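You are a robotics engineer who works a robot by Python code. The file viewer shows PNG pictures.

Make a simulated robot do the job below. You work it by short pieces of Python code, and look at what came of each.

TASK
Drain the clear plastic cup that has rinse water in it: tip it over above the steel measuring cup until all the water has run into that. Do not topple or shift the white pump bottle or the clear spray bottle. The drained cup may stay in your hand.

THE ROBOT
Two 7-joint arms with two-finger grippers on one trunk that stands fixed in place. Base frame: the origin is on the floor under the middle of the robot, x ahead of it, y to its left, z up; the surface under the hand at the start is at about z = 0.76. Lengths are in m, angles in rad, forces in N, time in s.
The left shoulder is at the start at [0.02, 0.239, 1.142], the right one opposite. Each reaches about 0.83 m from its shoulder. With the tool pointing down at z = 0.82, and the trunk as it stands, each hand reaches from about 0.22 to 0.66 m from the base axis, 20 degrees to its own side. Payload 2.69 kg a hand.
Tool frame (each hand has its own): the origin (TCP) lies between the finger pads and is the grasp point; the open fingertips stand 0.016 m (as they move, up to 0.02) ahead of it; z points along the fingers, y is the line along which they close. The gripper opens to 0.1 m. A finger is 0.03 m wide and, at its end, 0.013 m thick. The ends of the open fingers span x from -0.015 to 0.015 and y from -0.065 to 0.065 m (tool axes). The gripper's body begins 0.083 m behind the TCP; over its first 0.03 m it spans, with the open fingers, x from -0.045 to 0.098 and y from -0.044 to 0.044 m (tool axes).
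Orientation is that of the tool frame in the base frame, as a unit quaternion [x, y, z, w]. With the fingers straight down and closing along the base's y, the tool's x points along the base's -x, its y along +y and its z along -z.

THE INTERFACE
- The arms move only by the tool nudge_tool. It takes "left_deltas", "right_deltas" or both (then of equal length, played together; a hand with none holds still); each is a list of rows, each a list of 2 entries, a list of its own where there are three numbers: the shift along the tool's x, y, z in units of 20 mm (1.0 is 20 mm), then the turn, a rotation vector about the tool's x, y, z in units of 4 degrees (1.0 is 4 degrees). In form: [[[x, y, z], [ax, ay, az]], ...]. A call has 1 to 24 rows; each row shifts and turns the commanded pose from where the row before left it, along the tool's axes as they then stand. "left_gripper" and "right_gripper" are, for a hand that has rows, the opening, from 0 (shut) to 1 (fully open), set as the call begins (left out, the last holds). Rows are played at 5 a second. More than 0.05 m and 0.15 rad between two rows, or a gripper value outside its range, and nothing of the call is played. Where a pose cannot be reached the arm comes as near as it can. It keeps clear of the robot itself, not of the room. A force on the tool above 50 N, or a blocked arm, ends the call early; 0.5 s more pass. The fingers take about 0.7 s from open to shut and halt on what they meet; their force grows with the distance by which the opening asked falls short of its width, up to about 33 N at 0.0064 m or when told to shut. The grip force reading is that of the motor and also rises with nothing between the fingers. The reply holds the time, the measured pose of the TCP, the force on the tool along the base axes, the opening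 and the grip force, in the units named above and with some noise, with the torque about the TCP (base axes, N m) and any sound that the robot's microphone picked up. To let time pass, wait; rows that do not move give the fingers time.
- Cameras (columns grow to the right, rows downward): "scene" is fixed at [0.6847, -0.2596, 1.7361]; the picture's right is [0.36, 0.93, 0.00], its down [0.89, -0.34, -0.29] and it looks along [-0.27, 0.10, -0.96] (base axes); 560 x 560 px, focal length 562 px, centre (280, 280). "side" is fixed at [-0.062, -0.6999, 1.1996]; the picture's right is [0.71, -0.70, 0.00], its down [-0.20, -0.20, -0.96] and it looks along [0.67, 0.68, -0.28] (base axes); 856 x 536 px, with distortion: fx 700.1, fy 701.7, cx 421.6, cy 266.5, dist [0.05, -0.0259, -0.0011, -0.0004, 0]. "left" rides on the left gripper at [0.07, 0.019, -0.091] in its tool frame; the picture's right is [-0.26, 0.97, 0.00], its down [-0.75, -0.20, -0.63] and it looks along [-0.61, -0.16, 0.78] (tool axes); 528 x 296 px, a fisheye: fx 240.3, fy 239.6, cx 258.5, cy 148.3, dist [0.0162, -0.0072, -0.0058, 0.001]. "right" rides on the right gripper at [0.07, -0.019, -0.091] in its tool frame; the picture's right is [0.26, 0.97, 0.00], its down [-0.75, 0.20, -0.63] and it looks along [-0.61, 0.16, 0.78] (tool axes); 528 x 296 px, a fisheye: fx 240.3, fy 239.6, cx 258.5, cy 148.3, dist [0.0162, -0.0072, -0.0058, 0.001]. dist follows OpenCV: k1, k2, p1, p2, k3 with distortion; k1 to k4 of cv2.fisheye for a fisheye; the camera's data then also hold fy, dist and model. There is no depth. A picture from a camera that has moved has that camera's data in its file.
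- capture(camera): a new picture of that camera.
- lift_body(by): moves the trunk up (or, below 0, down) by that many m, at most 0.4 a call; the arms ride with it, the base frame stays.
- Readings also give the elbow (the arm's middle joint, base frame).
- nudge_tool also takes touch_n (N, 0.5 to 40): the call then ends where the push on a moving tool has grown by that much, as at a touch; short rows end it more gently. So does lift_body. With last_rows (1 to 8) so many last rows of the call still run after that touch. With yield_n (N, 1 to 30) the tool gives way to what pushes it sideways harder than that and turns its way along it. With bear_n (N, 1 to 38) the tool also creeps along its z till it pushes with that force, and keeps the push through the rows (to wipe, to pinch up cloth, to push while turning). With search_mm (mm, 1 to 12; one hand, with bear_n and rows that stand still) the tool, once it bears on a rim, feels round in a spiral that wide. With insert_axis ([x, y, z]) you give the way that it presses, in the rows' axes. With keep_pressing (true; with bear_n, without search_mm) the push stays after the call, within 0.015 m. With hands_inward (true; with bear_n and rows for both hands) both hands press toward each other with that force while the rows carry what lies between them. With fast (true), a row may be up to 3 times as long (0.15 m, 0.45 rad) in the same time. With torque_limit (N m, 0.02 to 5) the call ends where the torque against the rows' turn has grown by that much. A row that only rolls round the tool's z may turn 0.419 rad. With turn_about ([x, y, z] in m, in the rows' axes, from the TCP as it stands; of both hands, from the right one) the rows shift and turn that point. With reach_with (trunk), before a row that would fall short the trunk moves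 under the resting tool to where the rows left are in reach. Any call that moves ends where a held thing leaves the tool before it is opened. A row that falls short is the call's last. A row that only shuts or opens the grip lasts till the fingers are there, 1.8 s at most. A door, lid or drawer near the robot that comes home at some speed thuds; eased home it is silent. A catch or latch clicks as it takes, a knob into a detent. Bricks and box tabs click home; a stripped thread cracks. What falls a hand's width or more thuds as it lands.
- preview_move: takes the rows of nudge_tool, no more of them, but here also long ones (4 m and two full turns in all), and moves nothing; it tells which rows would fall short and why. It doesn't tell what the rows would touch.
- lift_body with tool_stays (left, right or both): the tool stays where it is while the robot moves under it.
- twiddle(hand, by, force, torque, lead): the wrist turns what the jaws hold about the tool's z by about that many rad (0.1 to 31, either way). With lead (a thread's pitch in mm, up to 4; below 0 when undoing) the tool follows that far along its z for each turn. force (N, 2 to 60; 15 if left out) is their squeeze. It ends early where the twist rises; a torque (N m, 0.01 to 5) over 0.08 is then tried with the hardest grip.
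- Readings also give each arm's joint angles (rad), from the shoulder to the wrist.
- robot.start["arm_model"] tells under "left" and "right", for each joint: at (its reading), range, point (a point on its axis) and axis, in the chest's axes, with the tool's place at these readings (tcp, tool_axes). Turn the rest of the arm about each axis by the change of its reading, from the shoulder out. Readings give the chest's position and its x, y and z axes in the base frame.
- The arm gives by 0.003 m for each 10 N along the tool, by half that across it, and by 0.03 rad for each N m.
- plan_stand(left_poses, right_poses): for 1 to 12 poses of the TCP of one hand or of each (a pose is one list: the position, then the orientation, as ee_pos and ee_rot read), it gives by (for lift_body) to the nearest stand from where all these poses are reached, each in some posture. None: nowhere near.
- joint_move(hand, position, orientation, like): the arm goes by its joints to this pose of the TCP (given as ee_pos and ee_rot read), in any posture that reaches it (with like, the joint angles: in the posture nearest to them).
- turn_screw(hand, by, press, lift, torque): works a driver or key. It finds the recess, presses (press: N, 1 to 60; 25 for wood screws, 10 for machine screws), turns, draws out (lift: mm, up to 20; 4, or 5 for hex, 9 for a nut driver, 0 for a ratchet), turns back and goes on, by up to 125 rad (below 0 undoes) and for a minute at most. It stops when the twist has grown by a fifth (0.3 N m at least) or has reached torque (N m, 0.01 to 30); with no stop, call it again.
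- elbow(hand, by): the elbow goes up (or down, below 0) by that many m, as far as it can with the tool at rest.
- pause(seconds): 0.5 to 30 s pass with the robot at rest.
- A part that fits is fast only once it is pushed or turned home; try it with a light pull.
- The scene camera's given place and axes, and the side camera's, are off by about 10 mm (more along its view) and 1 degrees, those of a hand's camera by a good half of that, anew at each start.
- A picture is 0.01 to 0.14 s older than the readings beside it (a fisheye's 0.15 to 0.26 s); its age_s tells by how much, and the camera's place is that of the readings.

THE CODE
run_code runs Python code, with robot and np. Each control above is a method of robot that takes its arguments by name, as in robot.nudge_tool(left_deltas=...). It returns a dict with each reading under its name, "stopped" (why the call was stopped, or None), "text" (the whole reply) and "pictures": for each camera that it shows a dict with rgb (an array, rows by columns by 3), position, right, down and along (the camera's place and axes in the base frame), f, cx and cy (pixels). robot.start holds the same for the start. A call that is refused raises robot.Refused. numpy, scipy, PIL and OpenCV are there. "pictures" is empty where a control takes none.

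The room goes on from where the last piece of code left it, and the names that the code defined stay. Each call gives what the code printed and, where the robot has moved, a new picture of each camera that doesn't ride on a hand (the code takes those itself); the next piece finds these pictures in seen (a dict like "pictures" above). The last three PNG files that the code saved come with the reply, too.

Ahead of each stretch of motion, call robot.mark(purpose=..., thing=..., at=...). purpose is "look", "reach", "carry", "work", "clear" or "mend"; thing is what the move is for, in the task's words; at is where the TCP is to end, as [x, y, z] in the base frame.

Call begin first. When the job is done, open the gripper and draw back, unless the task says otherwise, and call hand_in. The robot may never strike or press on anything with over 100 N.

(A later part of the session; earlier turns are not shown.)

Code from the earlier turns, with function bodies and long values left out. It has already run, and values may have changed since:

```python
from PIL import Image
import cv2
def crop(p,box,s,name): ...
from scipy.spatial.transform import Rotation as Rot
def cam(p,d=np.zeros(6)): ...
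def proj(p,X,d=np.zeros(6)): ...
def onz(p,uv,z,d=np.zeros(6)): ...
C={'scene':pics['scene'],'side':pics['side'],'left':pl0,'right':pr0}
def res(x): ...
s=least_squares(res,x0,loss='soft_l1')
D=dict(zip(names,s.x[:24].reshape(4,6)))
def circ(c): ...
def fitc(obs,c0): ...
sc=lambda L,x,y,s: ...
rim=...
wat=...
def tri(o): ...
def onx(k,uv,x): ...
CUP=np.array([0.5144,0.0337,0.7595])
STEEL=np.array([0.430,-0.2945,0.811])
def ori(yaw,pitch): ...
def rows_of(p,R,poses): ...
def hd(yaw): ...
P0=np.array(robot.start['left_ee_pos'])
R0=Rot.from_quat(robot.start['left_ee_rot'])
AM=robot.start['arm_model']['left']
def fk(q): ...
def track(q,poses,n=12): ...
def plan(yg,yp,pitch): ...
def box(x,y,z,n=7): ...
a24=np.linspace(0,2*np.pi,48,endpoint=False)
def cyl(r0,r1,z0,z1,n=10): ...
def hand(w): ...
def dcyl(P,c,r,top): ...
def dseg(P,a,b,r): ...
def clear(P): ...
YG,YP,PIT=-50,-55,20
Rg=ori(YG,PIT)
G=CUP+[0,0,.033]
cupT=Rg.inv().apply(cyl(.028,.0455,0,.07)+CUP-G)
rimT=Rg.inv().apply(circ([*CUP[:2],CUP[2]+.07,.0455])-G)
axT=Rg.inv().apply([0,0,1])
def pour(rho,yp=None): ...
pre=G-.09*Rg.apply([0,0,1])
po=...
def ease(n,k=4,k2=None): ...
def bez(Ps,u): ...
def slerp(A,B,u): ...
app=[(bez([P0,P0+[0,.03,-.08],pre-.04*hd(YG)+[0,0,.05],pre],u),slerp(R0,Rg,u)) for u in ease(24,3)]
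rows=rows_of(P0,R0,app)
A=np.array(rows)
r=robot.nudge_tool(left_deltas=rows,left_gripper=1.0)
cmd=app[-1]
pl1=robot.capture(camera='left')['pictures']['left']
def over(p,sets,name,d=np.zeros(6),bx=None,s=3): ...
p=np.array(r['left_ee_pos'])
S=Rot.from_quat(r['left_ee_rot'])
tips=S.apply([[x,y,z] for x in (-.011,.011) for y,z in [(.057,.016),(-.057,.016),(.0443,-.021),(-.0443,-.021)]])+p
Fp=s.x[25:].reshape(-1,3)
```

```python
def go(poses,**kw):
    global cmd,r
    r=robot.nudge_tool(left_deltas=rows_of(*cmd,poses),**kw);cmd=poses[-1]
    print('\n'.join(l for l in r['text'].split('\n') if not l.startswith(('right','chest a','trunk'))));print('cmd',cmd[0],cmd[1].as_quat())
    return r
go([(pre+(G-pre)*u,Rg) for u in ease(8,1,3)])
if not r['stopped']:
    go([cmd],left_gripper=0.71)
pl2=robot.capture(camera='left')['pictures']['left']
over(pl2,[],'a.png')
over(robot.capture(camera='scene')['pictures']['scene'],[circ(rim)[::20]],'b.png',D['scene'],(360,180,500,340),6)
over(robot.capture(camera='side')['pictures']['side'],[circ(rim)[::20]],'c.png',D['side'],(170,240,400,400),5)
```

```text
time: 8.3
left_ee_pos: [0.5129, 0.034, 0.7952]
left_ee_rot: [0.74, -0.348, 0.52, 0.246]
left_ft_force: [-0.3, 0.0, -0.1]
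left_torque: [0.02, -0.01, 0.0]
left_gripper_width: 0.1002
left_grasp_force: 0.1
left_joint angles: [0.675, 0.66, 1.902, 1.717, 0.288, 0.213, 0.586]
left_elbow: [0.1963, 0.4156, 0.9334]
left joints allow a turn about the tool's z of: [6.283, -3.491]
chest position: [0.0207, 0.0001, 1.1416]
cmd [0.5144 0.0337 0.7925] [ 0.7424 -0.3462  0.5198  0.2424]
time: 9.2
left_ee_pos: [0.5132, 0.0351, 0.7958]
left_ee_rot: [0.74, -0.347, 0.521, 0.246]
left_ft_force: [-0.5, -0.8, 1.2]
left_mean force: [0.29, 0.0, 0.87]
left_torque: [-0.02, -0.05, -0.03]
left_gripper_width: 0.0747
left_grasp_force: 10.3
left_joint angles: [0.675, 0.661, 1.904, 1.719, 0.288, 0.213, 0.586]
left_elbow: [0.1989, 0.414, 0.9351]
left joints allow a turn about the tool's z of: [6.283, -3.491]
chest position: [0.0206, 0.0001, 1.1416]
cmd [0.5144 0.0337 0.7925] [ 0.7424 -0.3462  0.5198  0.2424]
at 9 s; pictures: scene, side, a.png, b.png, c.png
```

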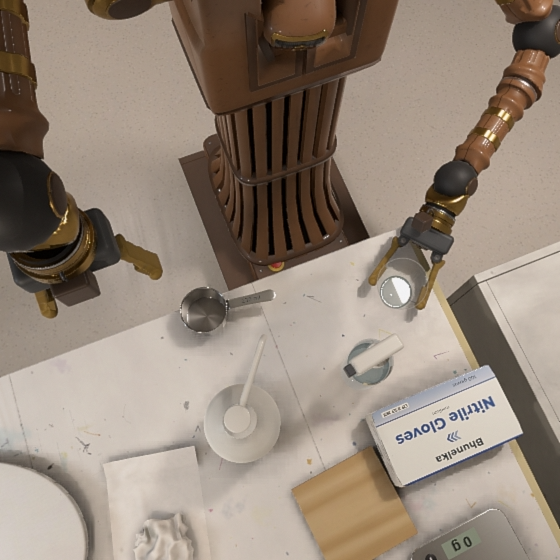

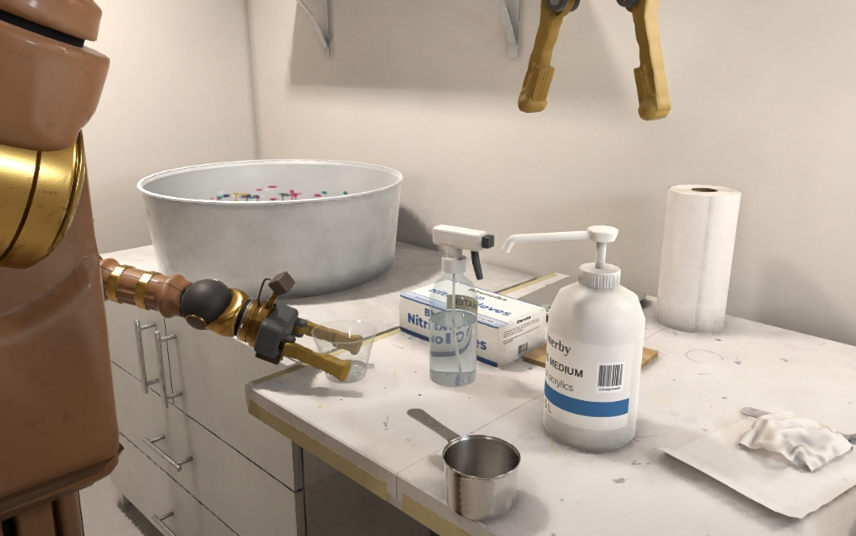

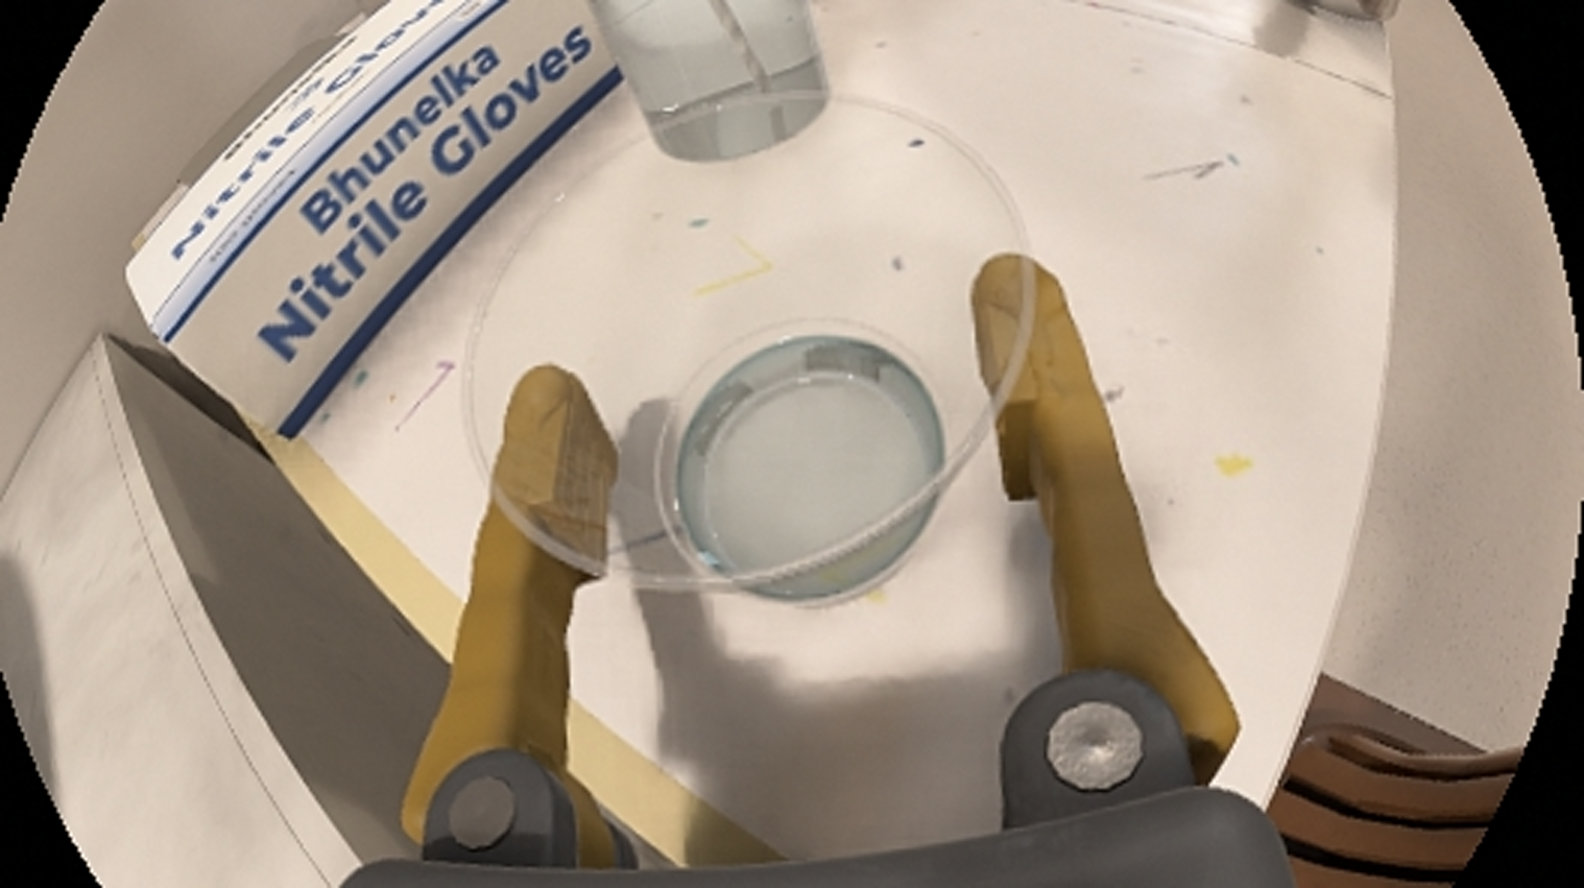

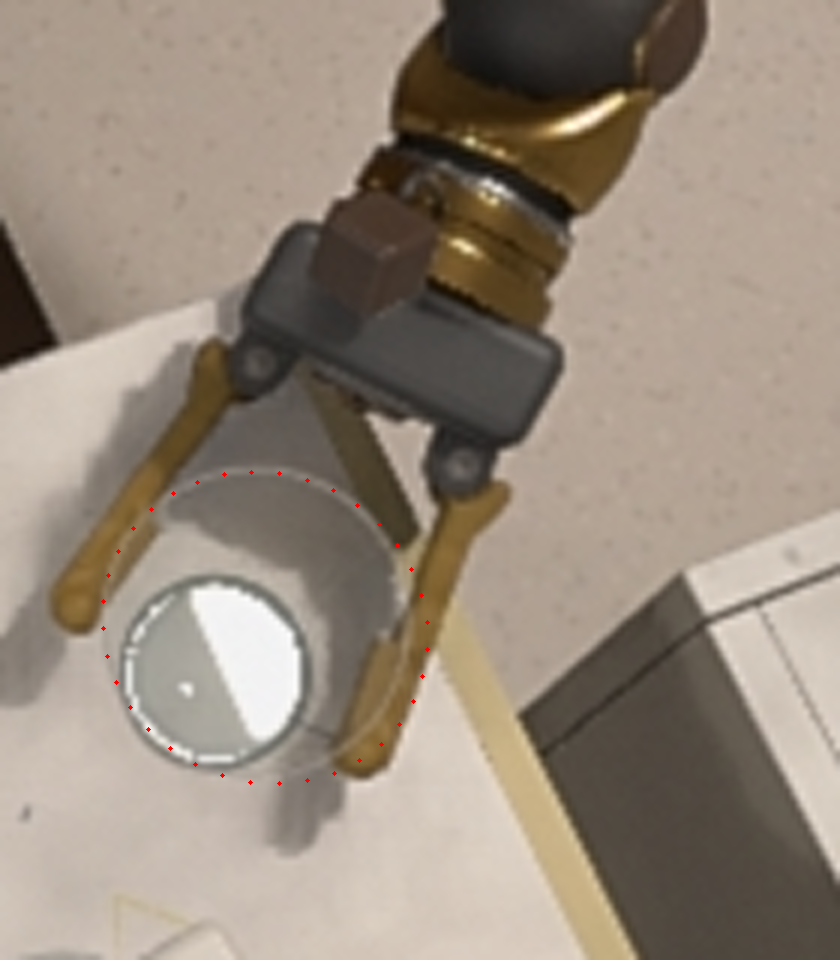

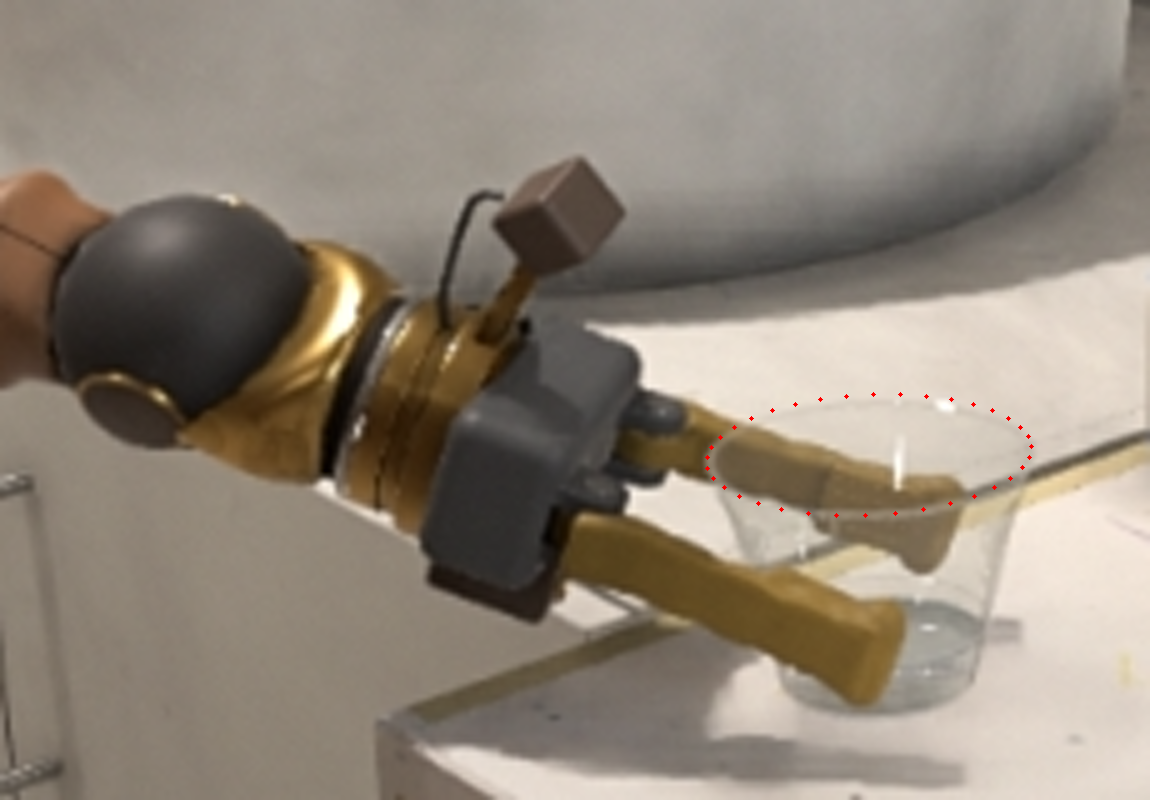

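```python
Gm=np.array(r['left_ee_pos']);Rm=Rot.from_quat(r['left_ee_rot'])
CUP2=CUP+[-.001,-.001,0]
cupT=Rm.inv().apply(cyl(.028,.0455,0,.07)+CUP2-Gm)
rimT=Rm.inv().apply(circ([*CUP2[:2],CUP[2]+.0695,.0445])-Gm);axT=Rm.inv().apply([0,0,1])
YP=-53
def pour(rho):
    S=ori(YP,PIT)*Rot.from_rotvec([0,0,np.radians(rho)])
    a=S.apply(axT);th=np.degrees(np.arccos(a[2]));d=np.r_[a[:2]/np.linalg.norm(a[:2]),0]
    lip=rimT[np.argmin(S.apply(rimT)[:,2])]
    h=np.interp(th,[0,25,40,53,70,85,100,120],[.095,.076,.063,.051,.038,.028,.023,.022])
    back=np.interp(th,[0,50,80,110],[.014,.011,.008,.002])
    return STEEL+[0,0,h]-back*d-S.apply(lip),S,th
pe,Se,_=pour(20)
car=[]
for u in ease(20,4,5):
    w=np.clip((u-.6)/.4,0,1)
    car.append((bez([G,G+[-.005,0,.11],pe+[-.03,.17,.03],pe],u),ori(YG+(YP-YG)*u,PIT)*Rot.from_rotvec([0,0,np.radians(20)*w*w])))
ok=True
for p,S in car:
    c=clear(S.apply(np.r_[hand(.075),cupT])+p);print(p,c)
    ok&=min(c['steel'],c['handle'])>.012 and min(c['pump'],c['spray'],c['noz'])>.025
t=robot.preview_move(left_deltas=rows_of(*cmd,car+[pour(a)[:2] for a in (50,80,110,135)]))['text'];print(t,ok)
if ok and t.startswith('every'):
    robot.mark(purpose='carry',thing='clear plastic cup with rinse water',at=pe.tolist())
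    go(car)
    def look():
        p=np.array(r['left_ee_pos']);S=Rot.from_quat(r['left_ee_rot']);W=S.apply(rimT)+p
        print('lip',W[np.argmin(W[:,2])],'tilt',np.degrees(np.arccos(S.apply(axT)[2])))
        global last
        last={k:robot.capture(camera=k)['pictures'][k] for k in ('left','right','scene','side')}
        over(last['left'],[],'a.png')
        over(last['scene'],[W[::30]],'b.png',D['scene'],(150,230,310,390),6)
        over(last['side'],[W[::30]],'c.png',D['side'],(370,310,620,530),5)
    look()
```

```text
[0.5142 0.0336 0.7967] {'table': 0.0, 'steel': 0.239, 'handle': 0.154, 'pump': 0.239, 'noz': 0.257, 'spray': 0.07}
[0.5136 0.0332 0.8048] {'table': 0.008, 'steel': 0.238, 'handle': 0.153, 'pump': 0.239, 'noz': 0.252, 'spray': 0.07}
[0.5124 0.0316 0.8162] {'table': 0.02, 'steel': 0.237, 'handle': 0.153, 'pump': 0.238, 'noz': 0.244, 'spray': 0.07}
[0.5103 0.0279 0.8299] {'table': 0.033, 'steel': 0.234, 'handle': 0.151, 'pump': 0.235, 'noz': 0.234, 'spray': 0.069}
[0.5068 0.0209 0.8448] {'table': 0.048, 'steel': 0.229, 'handle': 0.147, 'pump': 0.23, 'noz': 0.22, 'spray': 0.067}
[0.5028 0.0112 0.8575] {'table': 0.061, 'steel': 0.221, 'handle': 0.14, 'pump': 0.222, 'noz': 0.206, 'spray': 0.063}
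[ 0.4985 -0.0011  0.8679] {'table': 0.071, 'steel': 0.211, 'handle': 0.13, 'pump': 0.213, 'noz': 0.192, 'spray': 0.06}
[ 0.4939 -0.0157  0.8763] {'table': 0.08, 'steel': 0.199, 'handle': 0.119, 'pump': 0.202, 'noz': 0.176, 'spray': 0.057}
[ 0.4894 -0.0327  0.8827] {'table': 0.086, 'steel': 0.184, 'handle': 0.106, 'pump': 0.189, 'noz': 0.159, 'spray': 0.054}
[ 0.4852 -0.0518  0.8873] {'table': 0.091, 'steel': 0.167, 'handle': 0.092, 'pump': 0.174, 'noz': 0.142, 'spray': 0.05}
[ 0.4815 -0.0731  0.8902] {'table': 0.094, 'steel': 0.148, 'handle': 0.078, 'pump': 0.158, 'noz': 0.125, 'spray': 0.045}
[ 0.4784 -0.0963  0.8914] {'table': 0.095, 'steel': 0.127, 'handle': 0.065, 'pump': 0.141, 'noz': 0.108, 'spray': 0.044}
[ 0.4764 -0.1215  0.8912] {'table': 0.094, 'steel': 0.105, 'handle': 0.05, 'pump': 0.124, 'noz': 0.092, 'spray': 0.05}
[ 0.4754 -0.1484  0.8896] {'table': 0.091, 'steel': 0.082, 'handle': 0.038, 'pump': 0.106, 'noz': 0.079, 'spray': 0.063}
[ 0.4758 -0.1769  0.8868] {'table': 0.087, 'steel': 0.06, 'handle': 0.032, 'pump': 0.088, 'noz': 0.07, 'spray': 0.077}
[ 0.4774 -0.2019  0.8836] {'table': 0.083, 'steel': 0.043, 'handle': 0.029, 'pump': 0.074, 'noz': 0.067, 'spray': 0.091}
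[ 0.4795 -0.2226  0.8805] {'table': 0.078, 'steel': 0.035, 'handle': 0.028, 'pump': 0.063, 'noz': 0.066, 'spray': 0.102}
[ 0.4816 -0.2386  0.8779] {'table': 0.075, 'steel': 0.028, 'handle': 0.028, 'pump': 0.051, 'noz': 0.067, 'spray': 0.11}
[ 0.4833 -0.2494  0.8761] {'table': 0.072, 'steel': 0.024, 'handle': 0.029, 'pump': 0.044, 'noz': 0.069, 'spray': 0.115}
[ 0.4843 -0.2549  0.8751] {'table': 0.071, 'steel': 0.022, 'handle': 0.03, 'pump': 0.04, 'noz': 0.07, 'spray': 0.117}
every row is in reach True
time: 13.7
left_ee_pos: [0.4813, -0.2554, 0.8774]
left_ee_rot: [0.658, -0.487, 0.549, 0.166]
left_ft_force: [-0.7, -0.4, -1.2]
left_torque: [-0.02, 0.0, -0.01]
left_gripper_width: 0.0736
left_grasp_force: 9.4
left_joint angles: [0.92, -0.063, 1.731, 1.419, 0.061, 0.623, 0.543]
left_elbow: [0.2755, 0.1914, 0.9507]
left joints allow a turn about the tool's z of: [2.618, -0.873]
chest position: [0.0208, -0.0, 1.1418]
cmd [ 0.4843 -0.2549  0.8751] [ 0.6585 -0.4873  0.55    0.1629]
lip [ 0.4375 -0.2875  0.8941] tilt 18.653952226843288
at 14 s; pictures: scene, side, a.png, b.png, c.png
```

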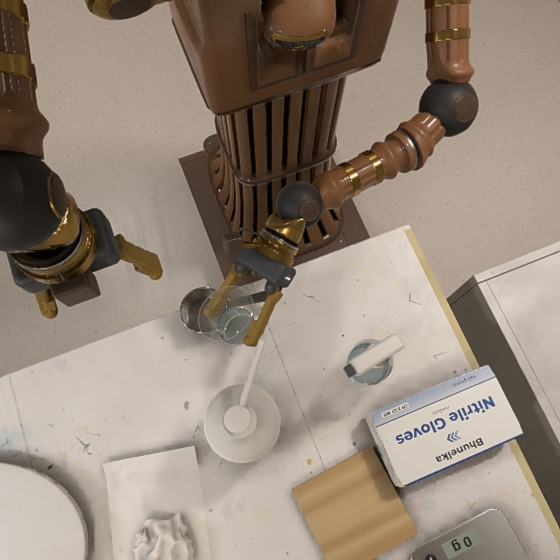

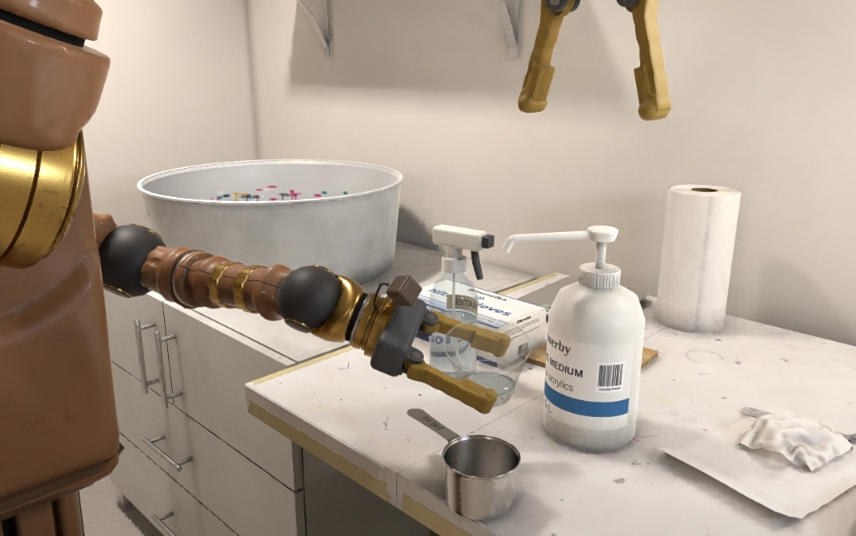

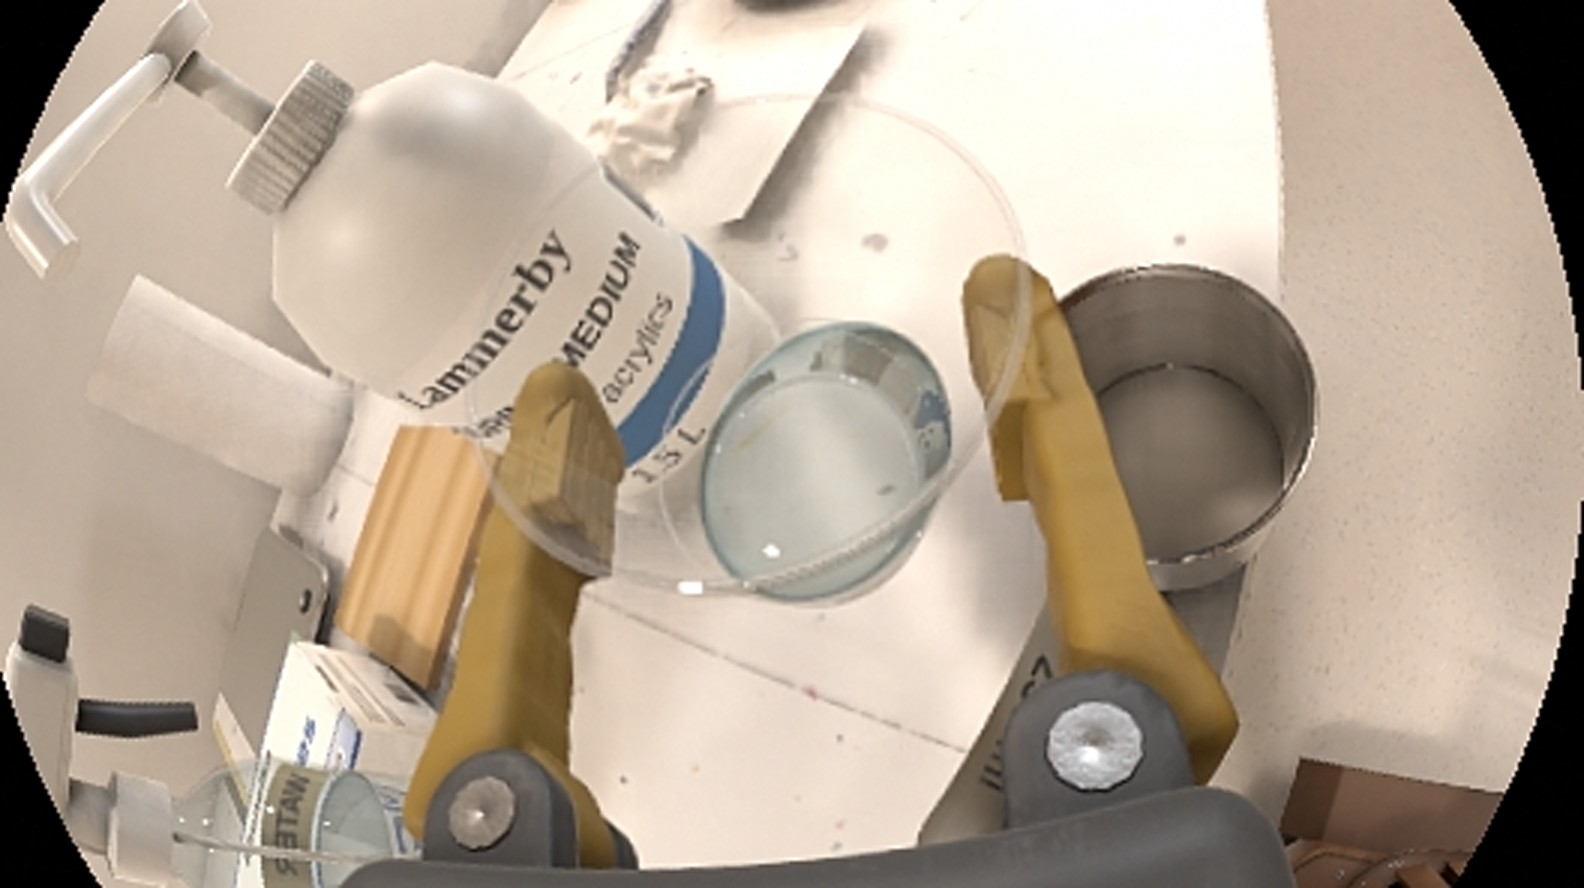

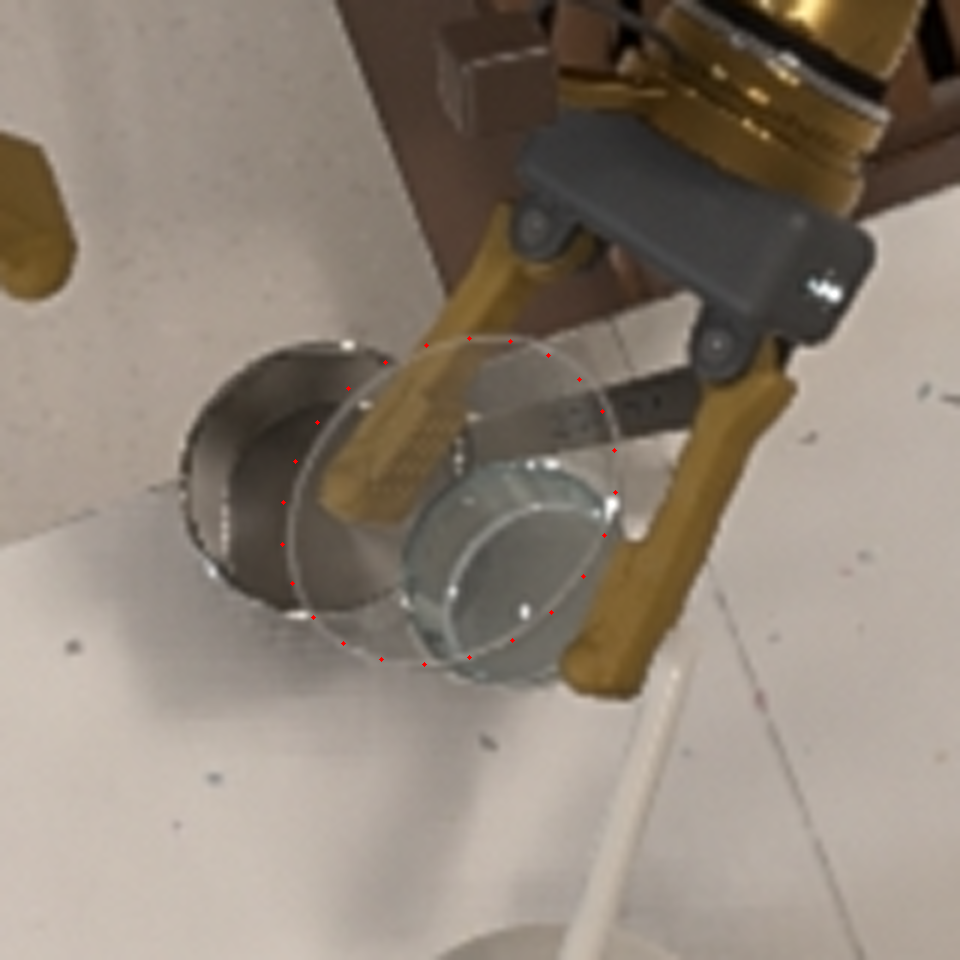

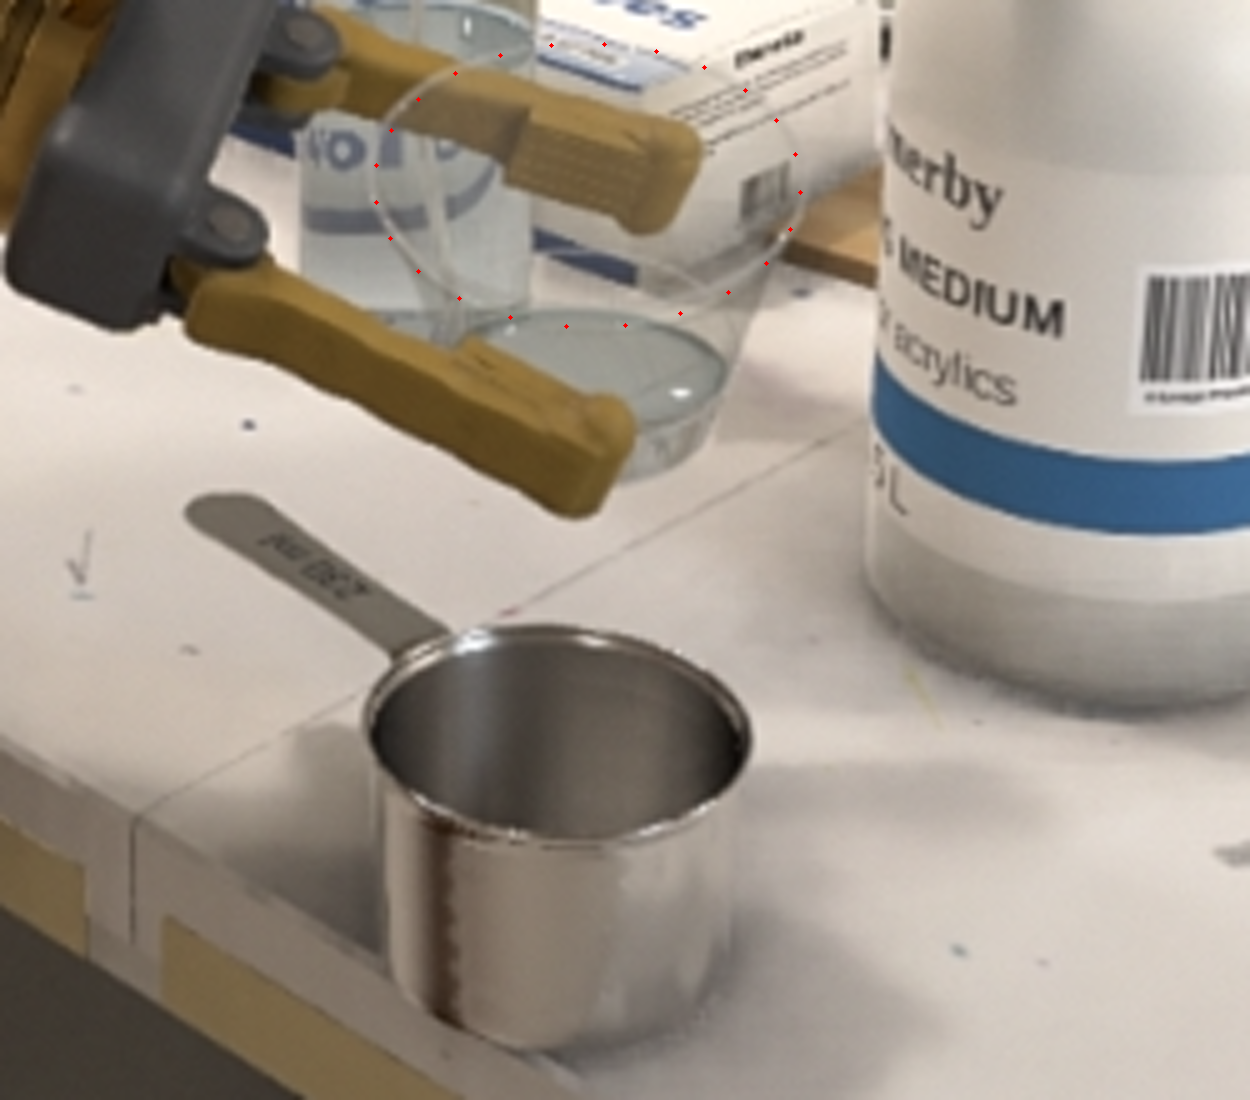

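```python
rh1=np.r_[[23,28,34,40,45,49,52],np.linspace(52,94,18)[1:]]
rh2=np.r_[94+(128-94)*ease(9,1,2),[128]*9]
p1=[pour(a)[:2] for a in rh1];p2=[pour(a)[:2] for a in rh2]
cs=[clear(S.apply(np.r_[hand(.075),cupT])+p) for p,S in p1+p2]
mn={k:min(c[k] for c in cs) for k in cs[0]};print(mn)
t=robot.preview_move(left_deltas=rows_of(*cmd,p1[1::2]+p2[:9]))['text'];print(t)
if t.startswith('every') and mn['steel']>.007:
    robot.mark(purpose='work',thing='pour the rinse water from the clear plastic cup into the steel measuring cup',at=p2[-1][0].tolist())
    go(p1)
    mid=robot.capture(camera='side')['pictures']['side']
    if not r['stopped'] and np.linalg.norm(np.array(r['left_ee_pos'])-cmd[0])<.008:
        go(p2)
    look()
```

```text
{'table': 0.06, 'steel': 0.011, 'handle': 0.02, 'pump': 0.034, 'noz': 0.06, 'spray': 0.11}
every row is in reach
time: 19.2
left_ee_pos: [0.468, -0.2822, 0.8837]
left_ee_rot: [-0.232, 0.786, -0.537, 0.2]
left_ft_force: [-0.1, 0.3, 0.4]
left_torque: [-0.01, -0.02, 0.01]
left_gripper_width: 0.0736
left_grasp_force: 9.4
left_joint angles: [1.319, -0.175, 1.255, 1.375, -0.04, 0.658, -0.014]
left_elbow: [0.3194, 0.1541, 1.0541]
left joints allow a turn about the tool's z of: [1.047, -1.745]
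chest position: [0.0207, -0.0001, 1.142]
cmd [ 0.4698 -0.2806  0.883 ] [ 0.2327 -0.7854  0.5373 -0.2009]
time: 24.4
left_ee_pos: [0.4384, -0.291, 0.8904]
left_ee_rot: [0.008, 0.82, -0.453, 0.35]
left_ft_force: [0.0, -0.1, -0.1]
left_mean force: [0.13, 0.07, -0.2]
left_torque: [0.01, -0.05, -0.03]
left_gripper_width: 0.0736
left_grasp_force: 9.6
left_joint angles: [1.531, -0.293, 1.035, 1.443, -0.021, 0.763, -0.269]
left_elbow: [0.3182, 0.1215, 1.1177]
left joints allow a turn about the tool's z of: [0.175, -2.269]
chest position: [0.0207, -0.0001, 1.142]
cmd [ 0.4417 -0.2933  0.8897] [-0.0071 -0.8191  0.455  -0.3492]
lip [ 0.4288 -0.2923  0.8339] tilt 115.68057545219298
at 25 s; pictures: scene, side, a.png, b.png, c.png
```

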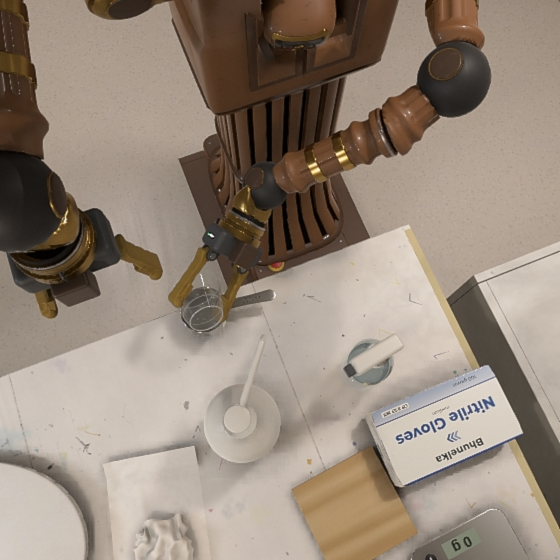

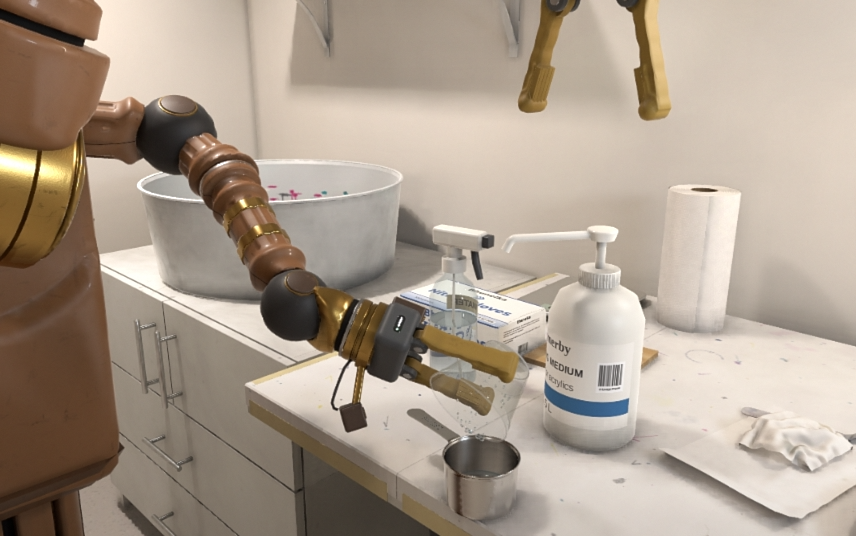

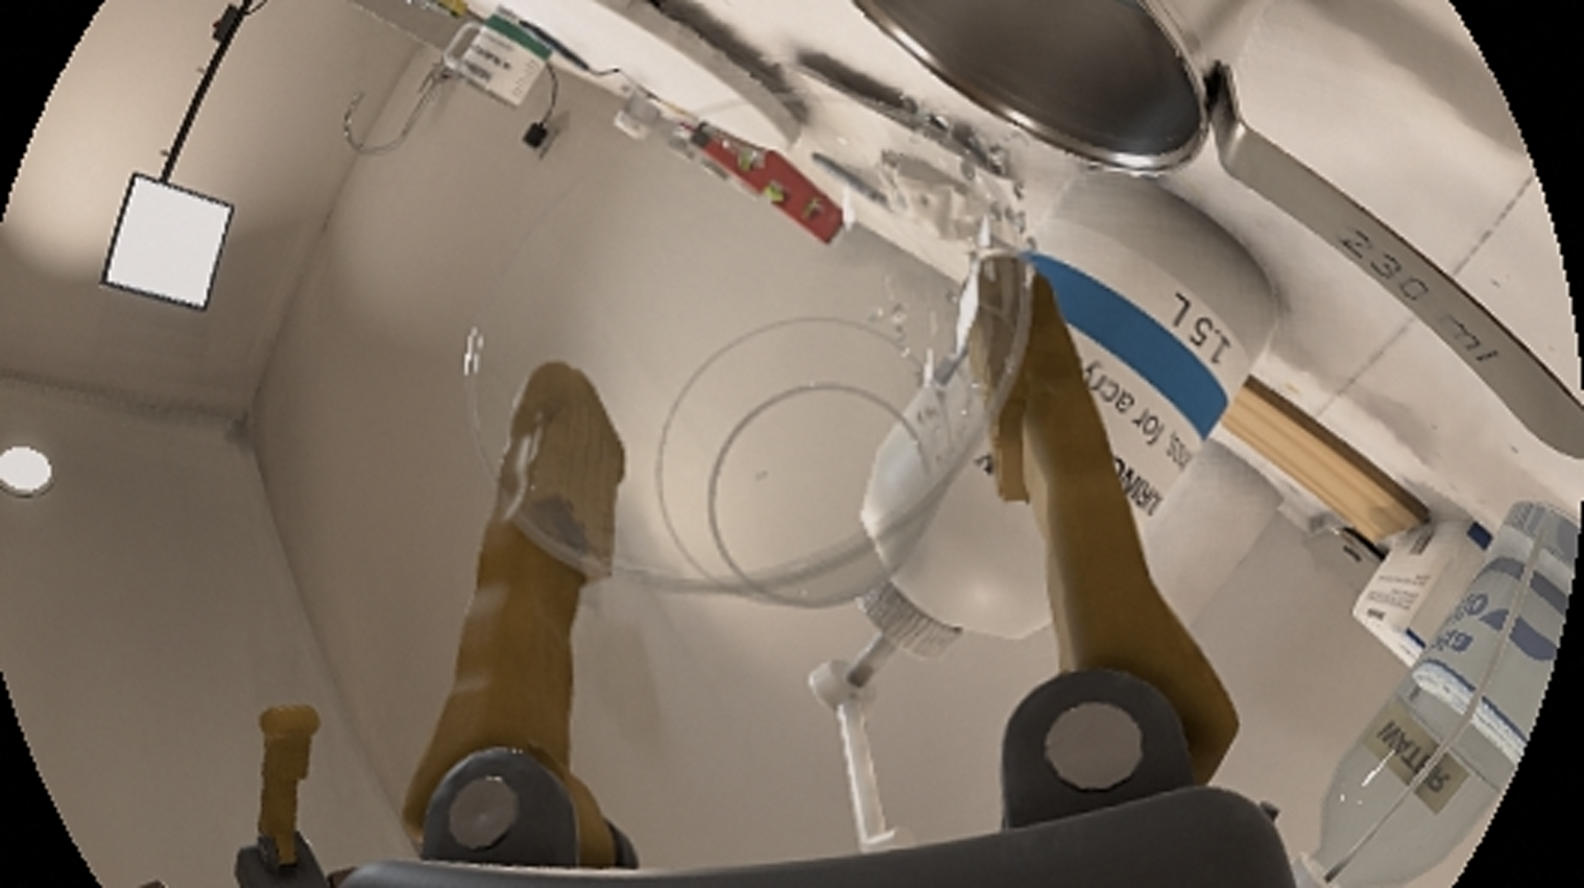

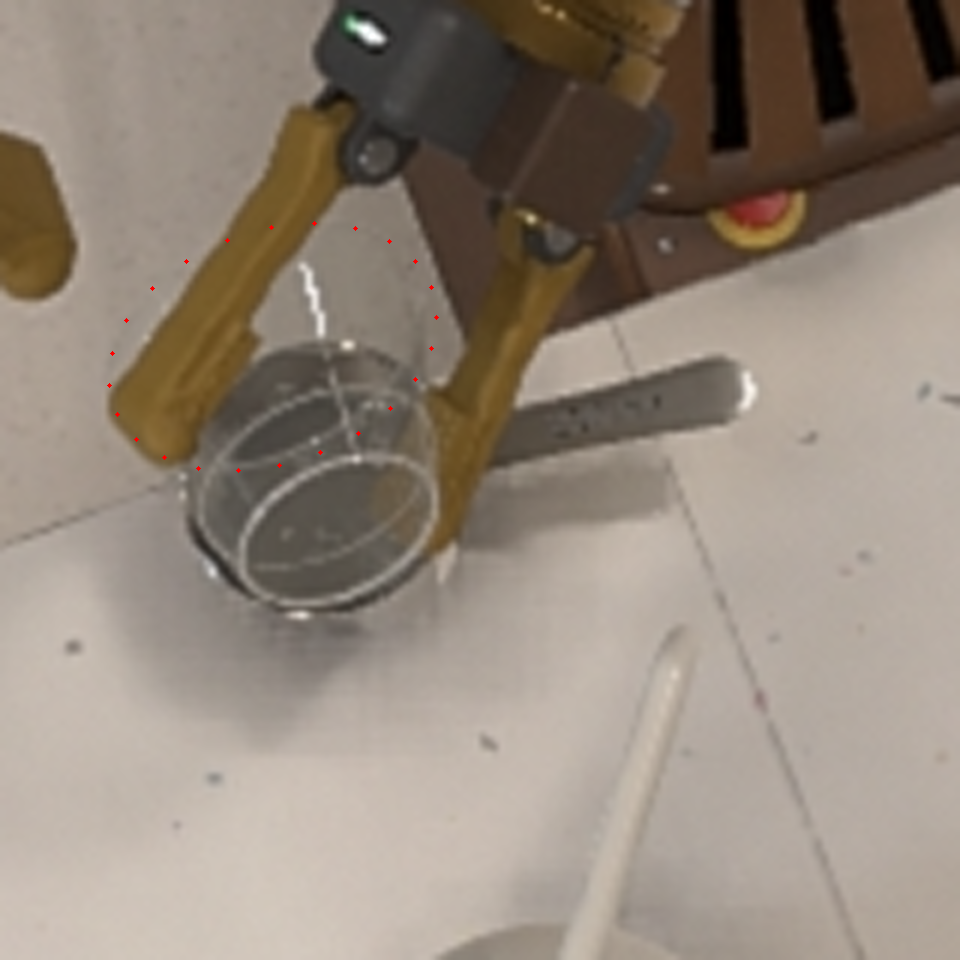

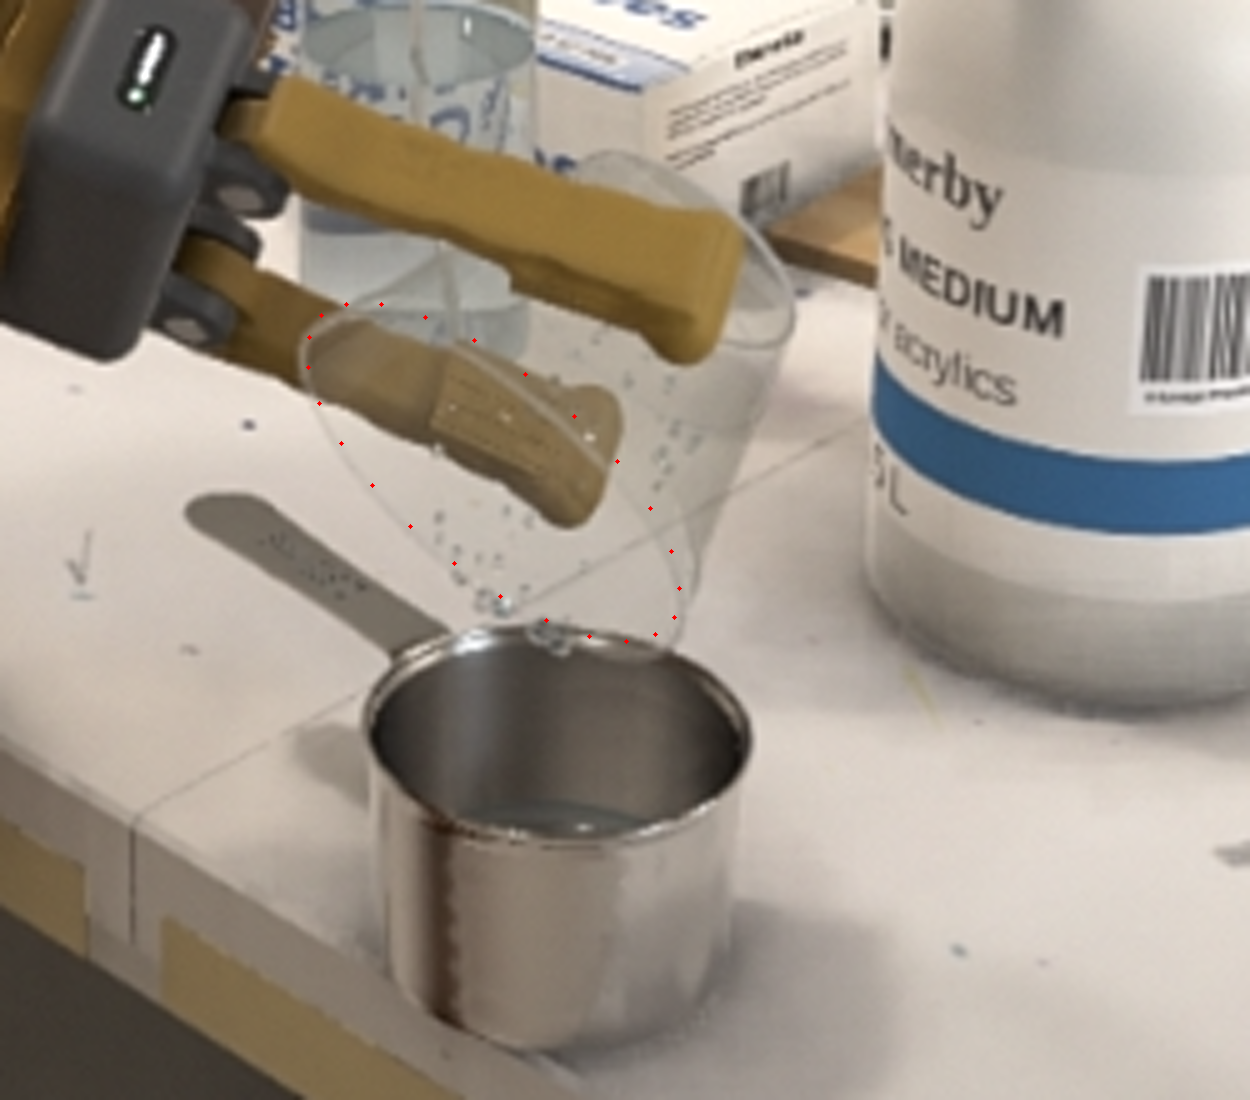

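```python
rr=robot.pause(seconds=2.0)
over(robot.capture(camera='side')['pictures']['side'],[],'c.png',D['side'],(370,310,620,530),5)
pr=robot.capture(camera='right')['pictures']['right']
crop(pr,(0,0,528,296),3,'a.png')
crop(pr,(50,100,150,190),9,'b.png')
```

```text
at 27 s; pictures: scene, side, c.png, a.png, b.png
```

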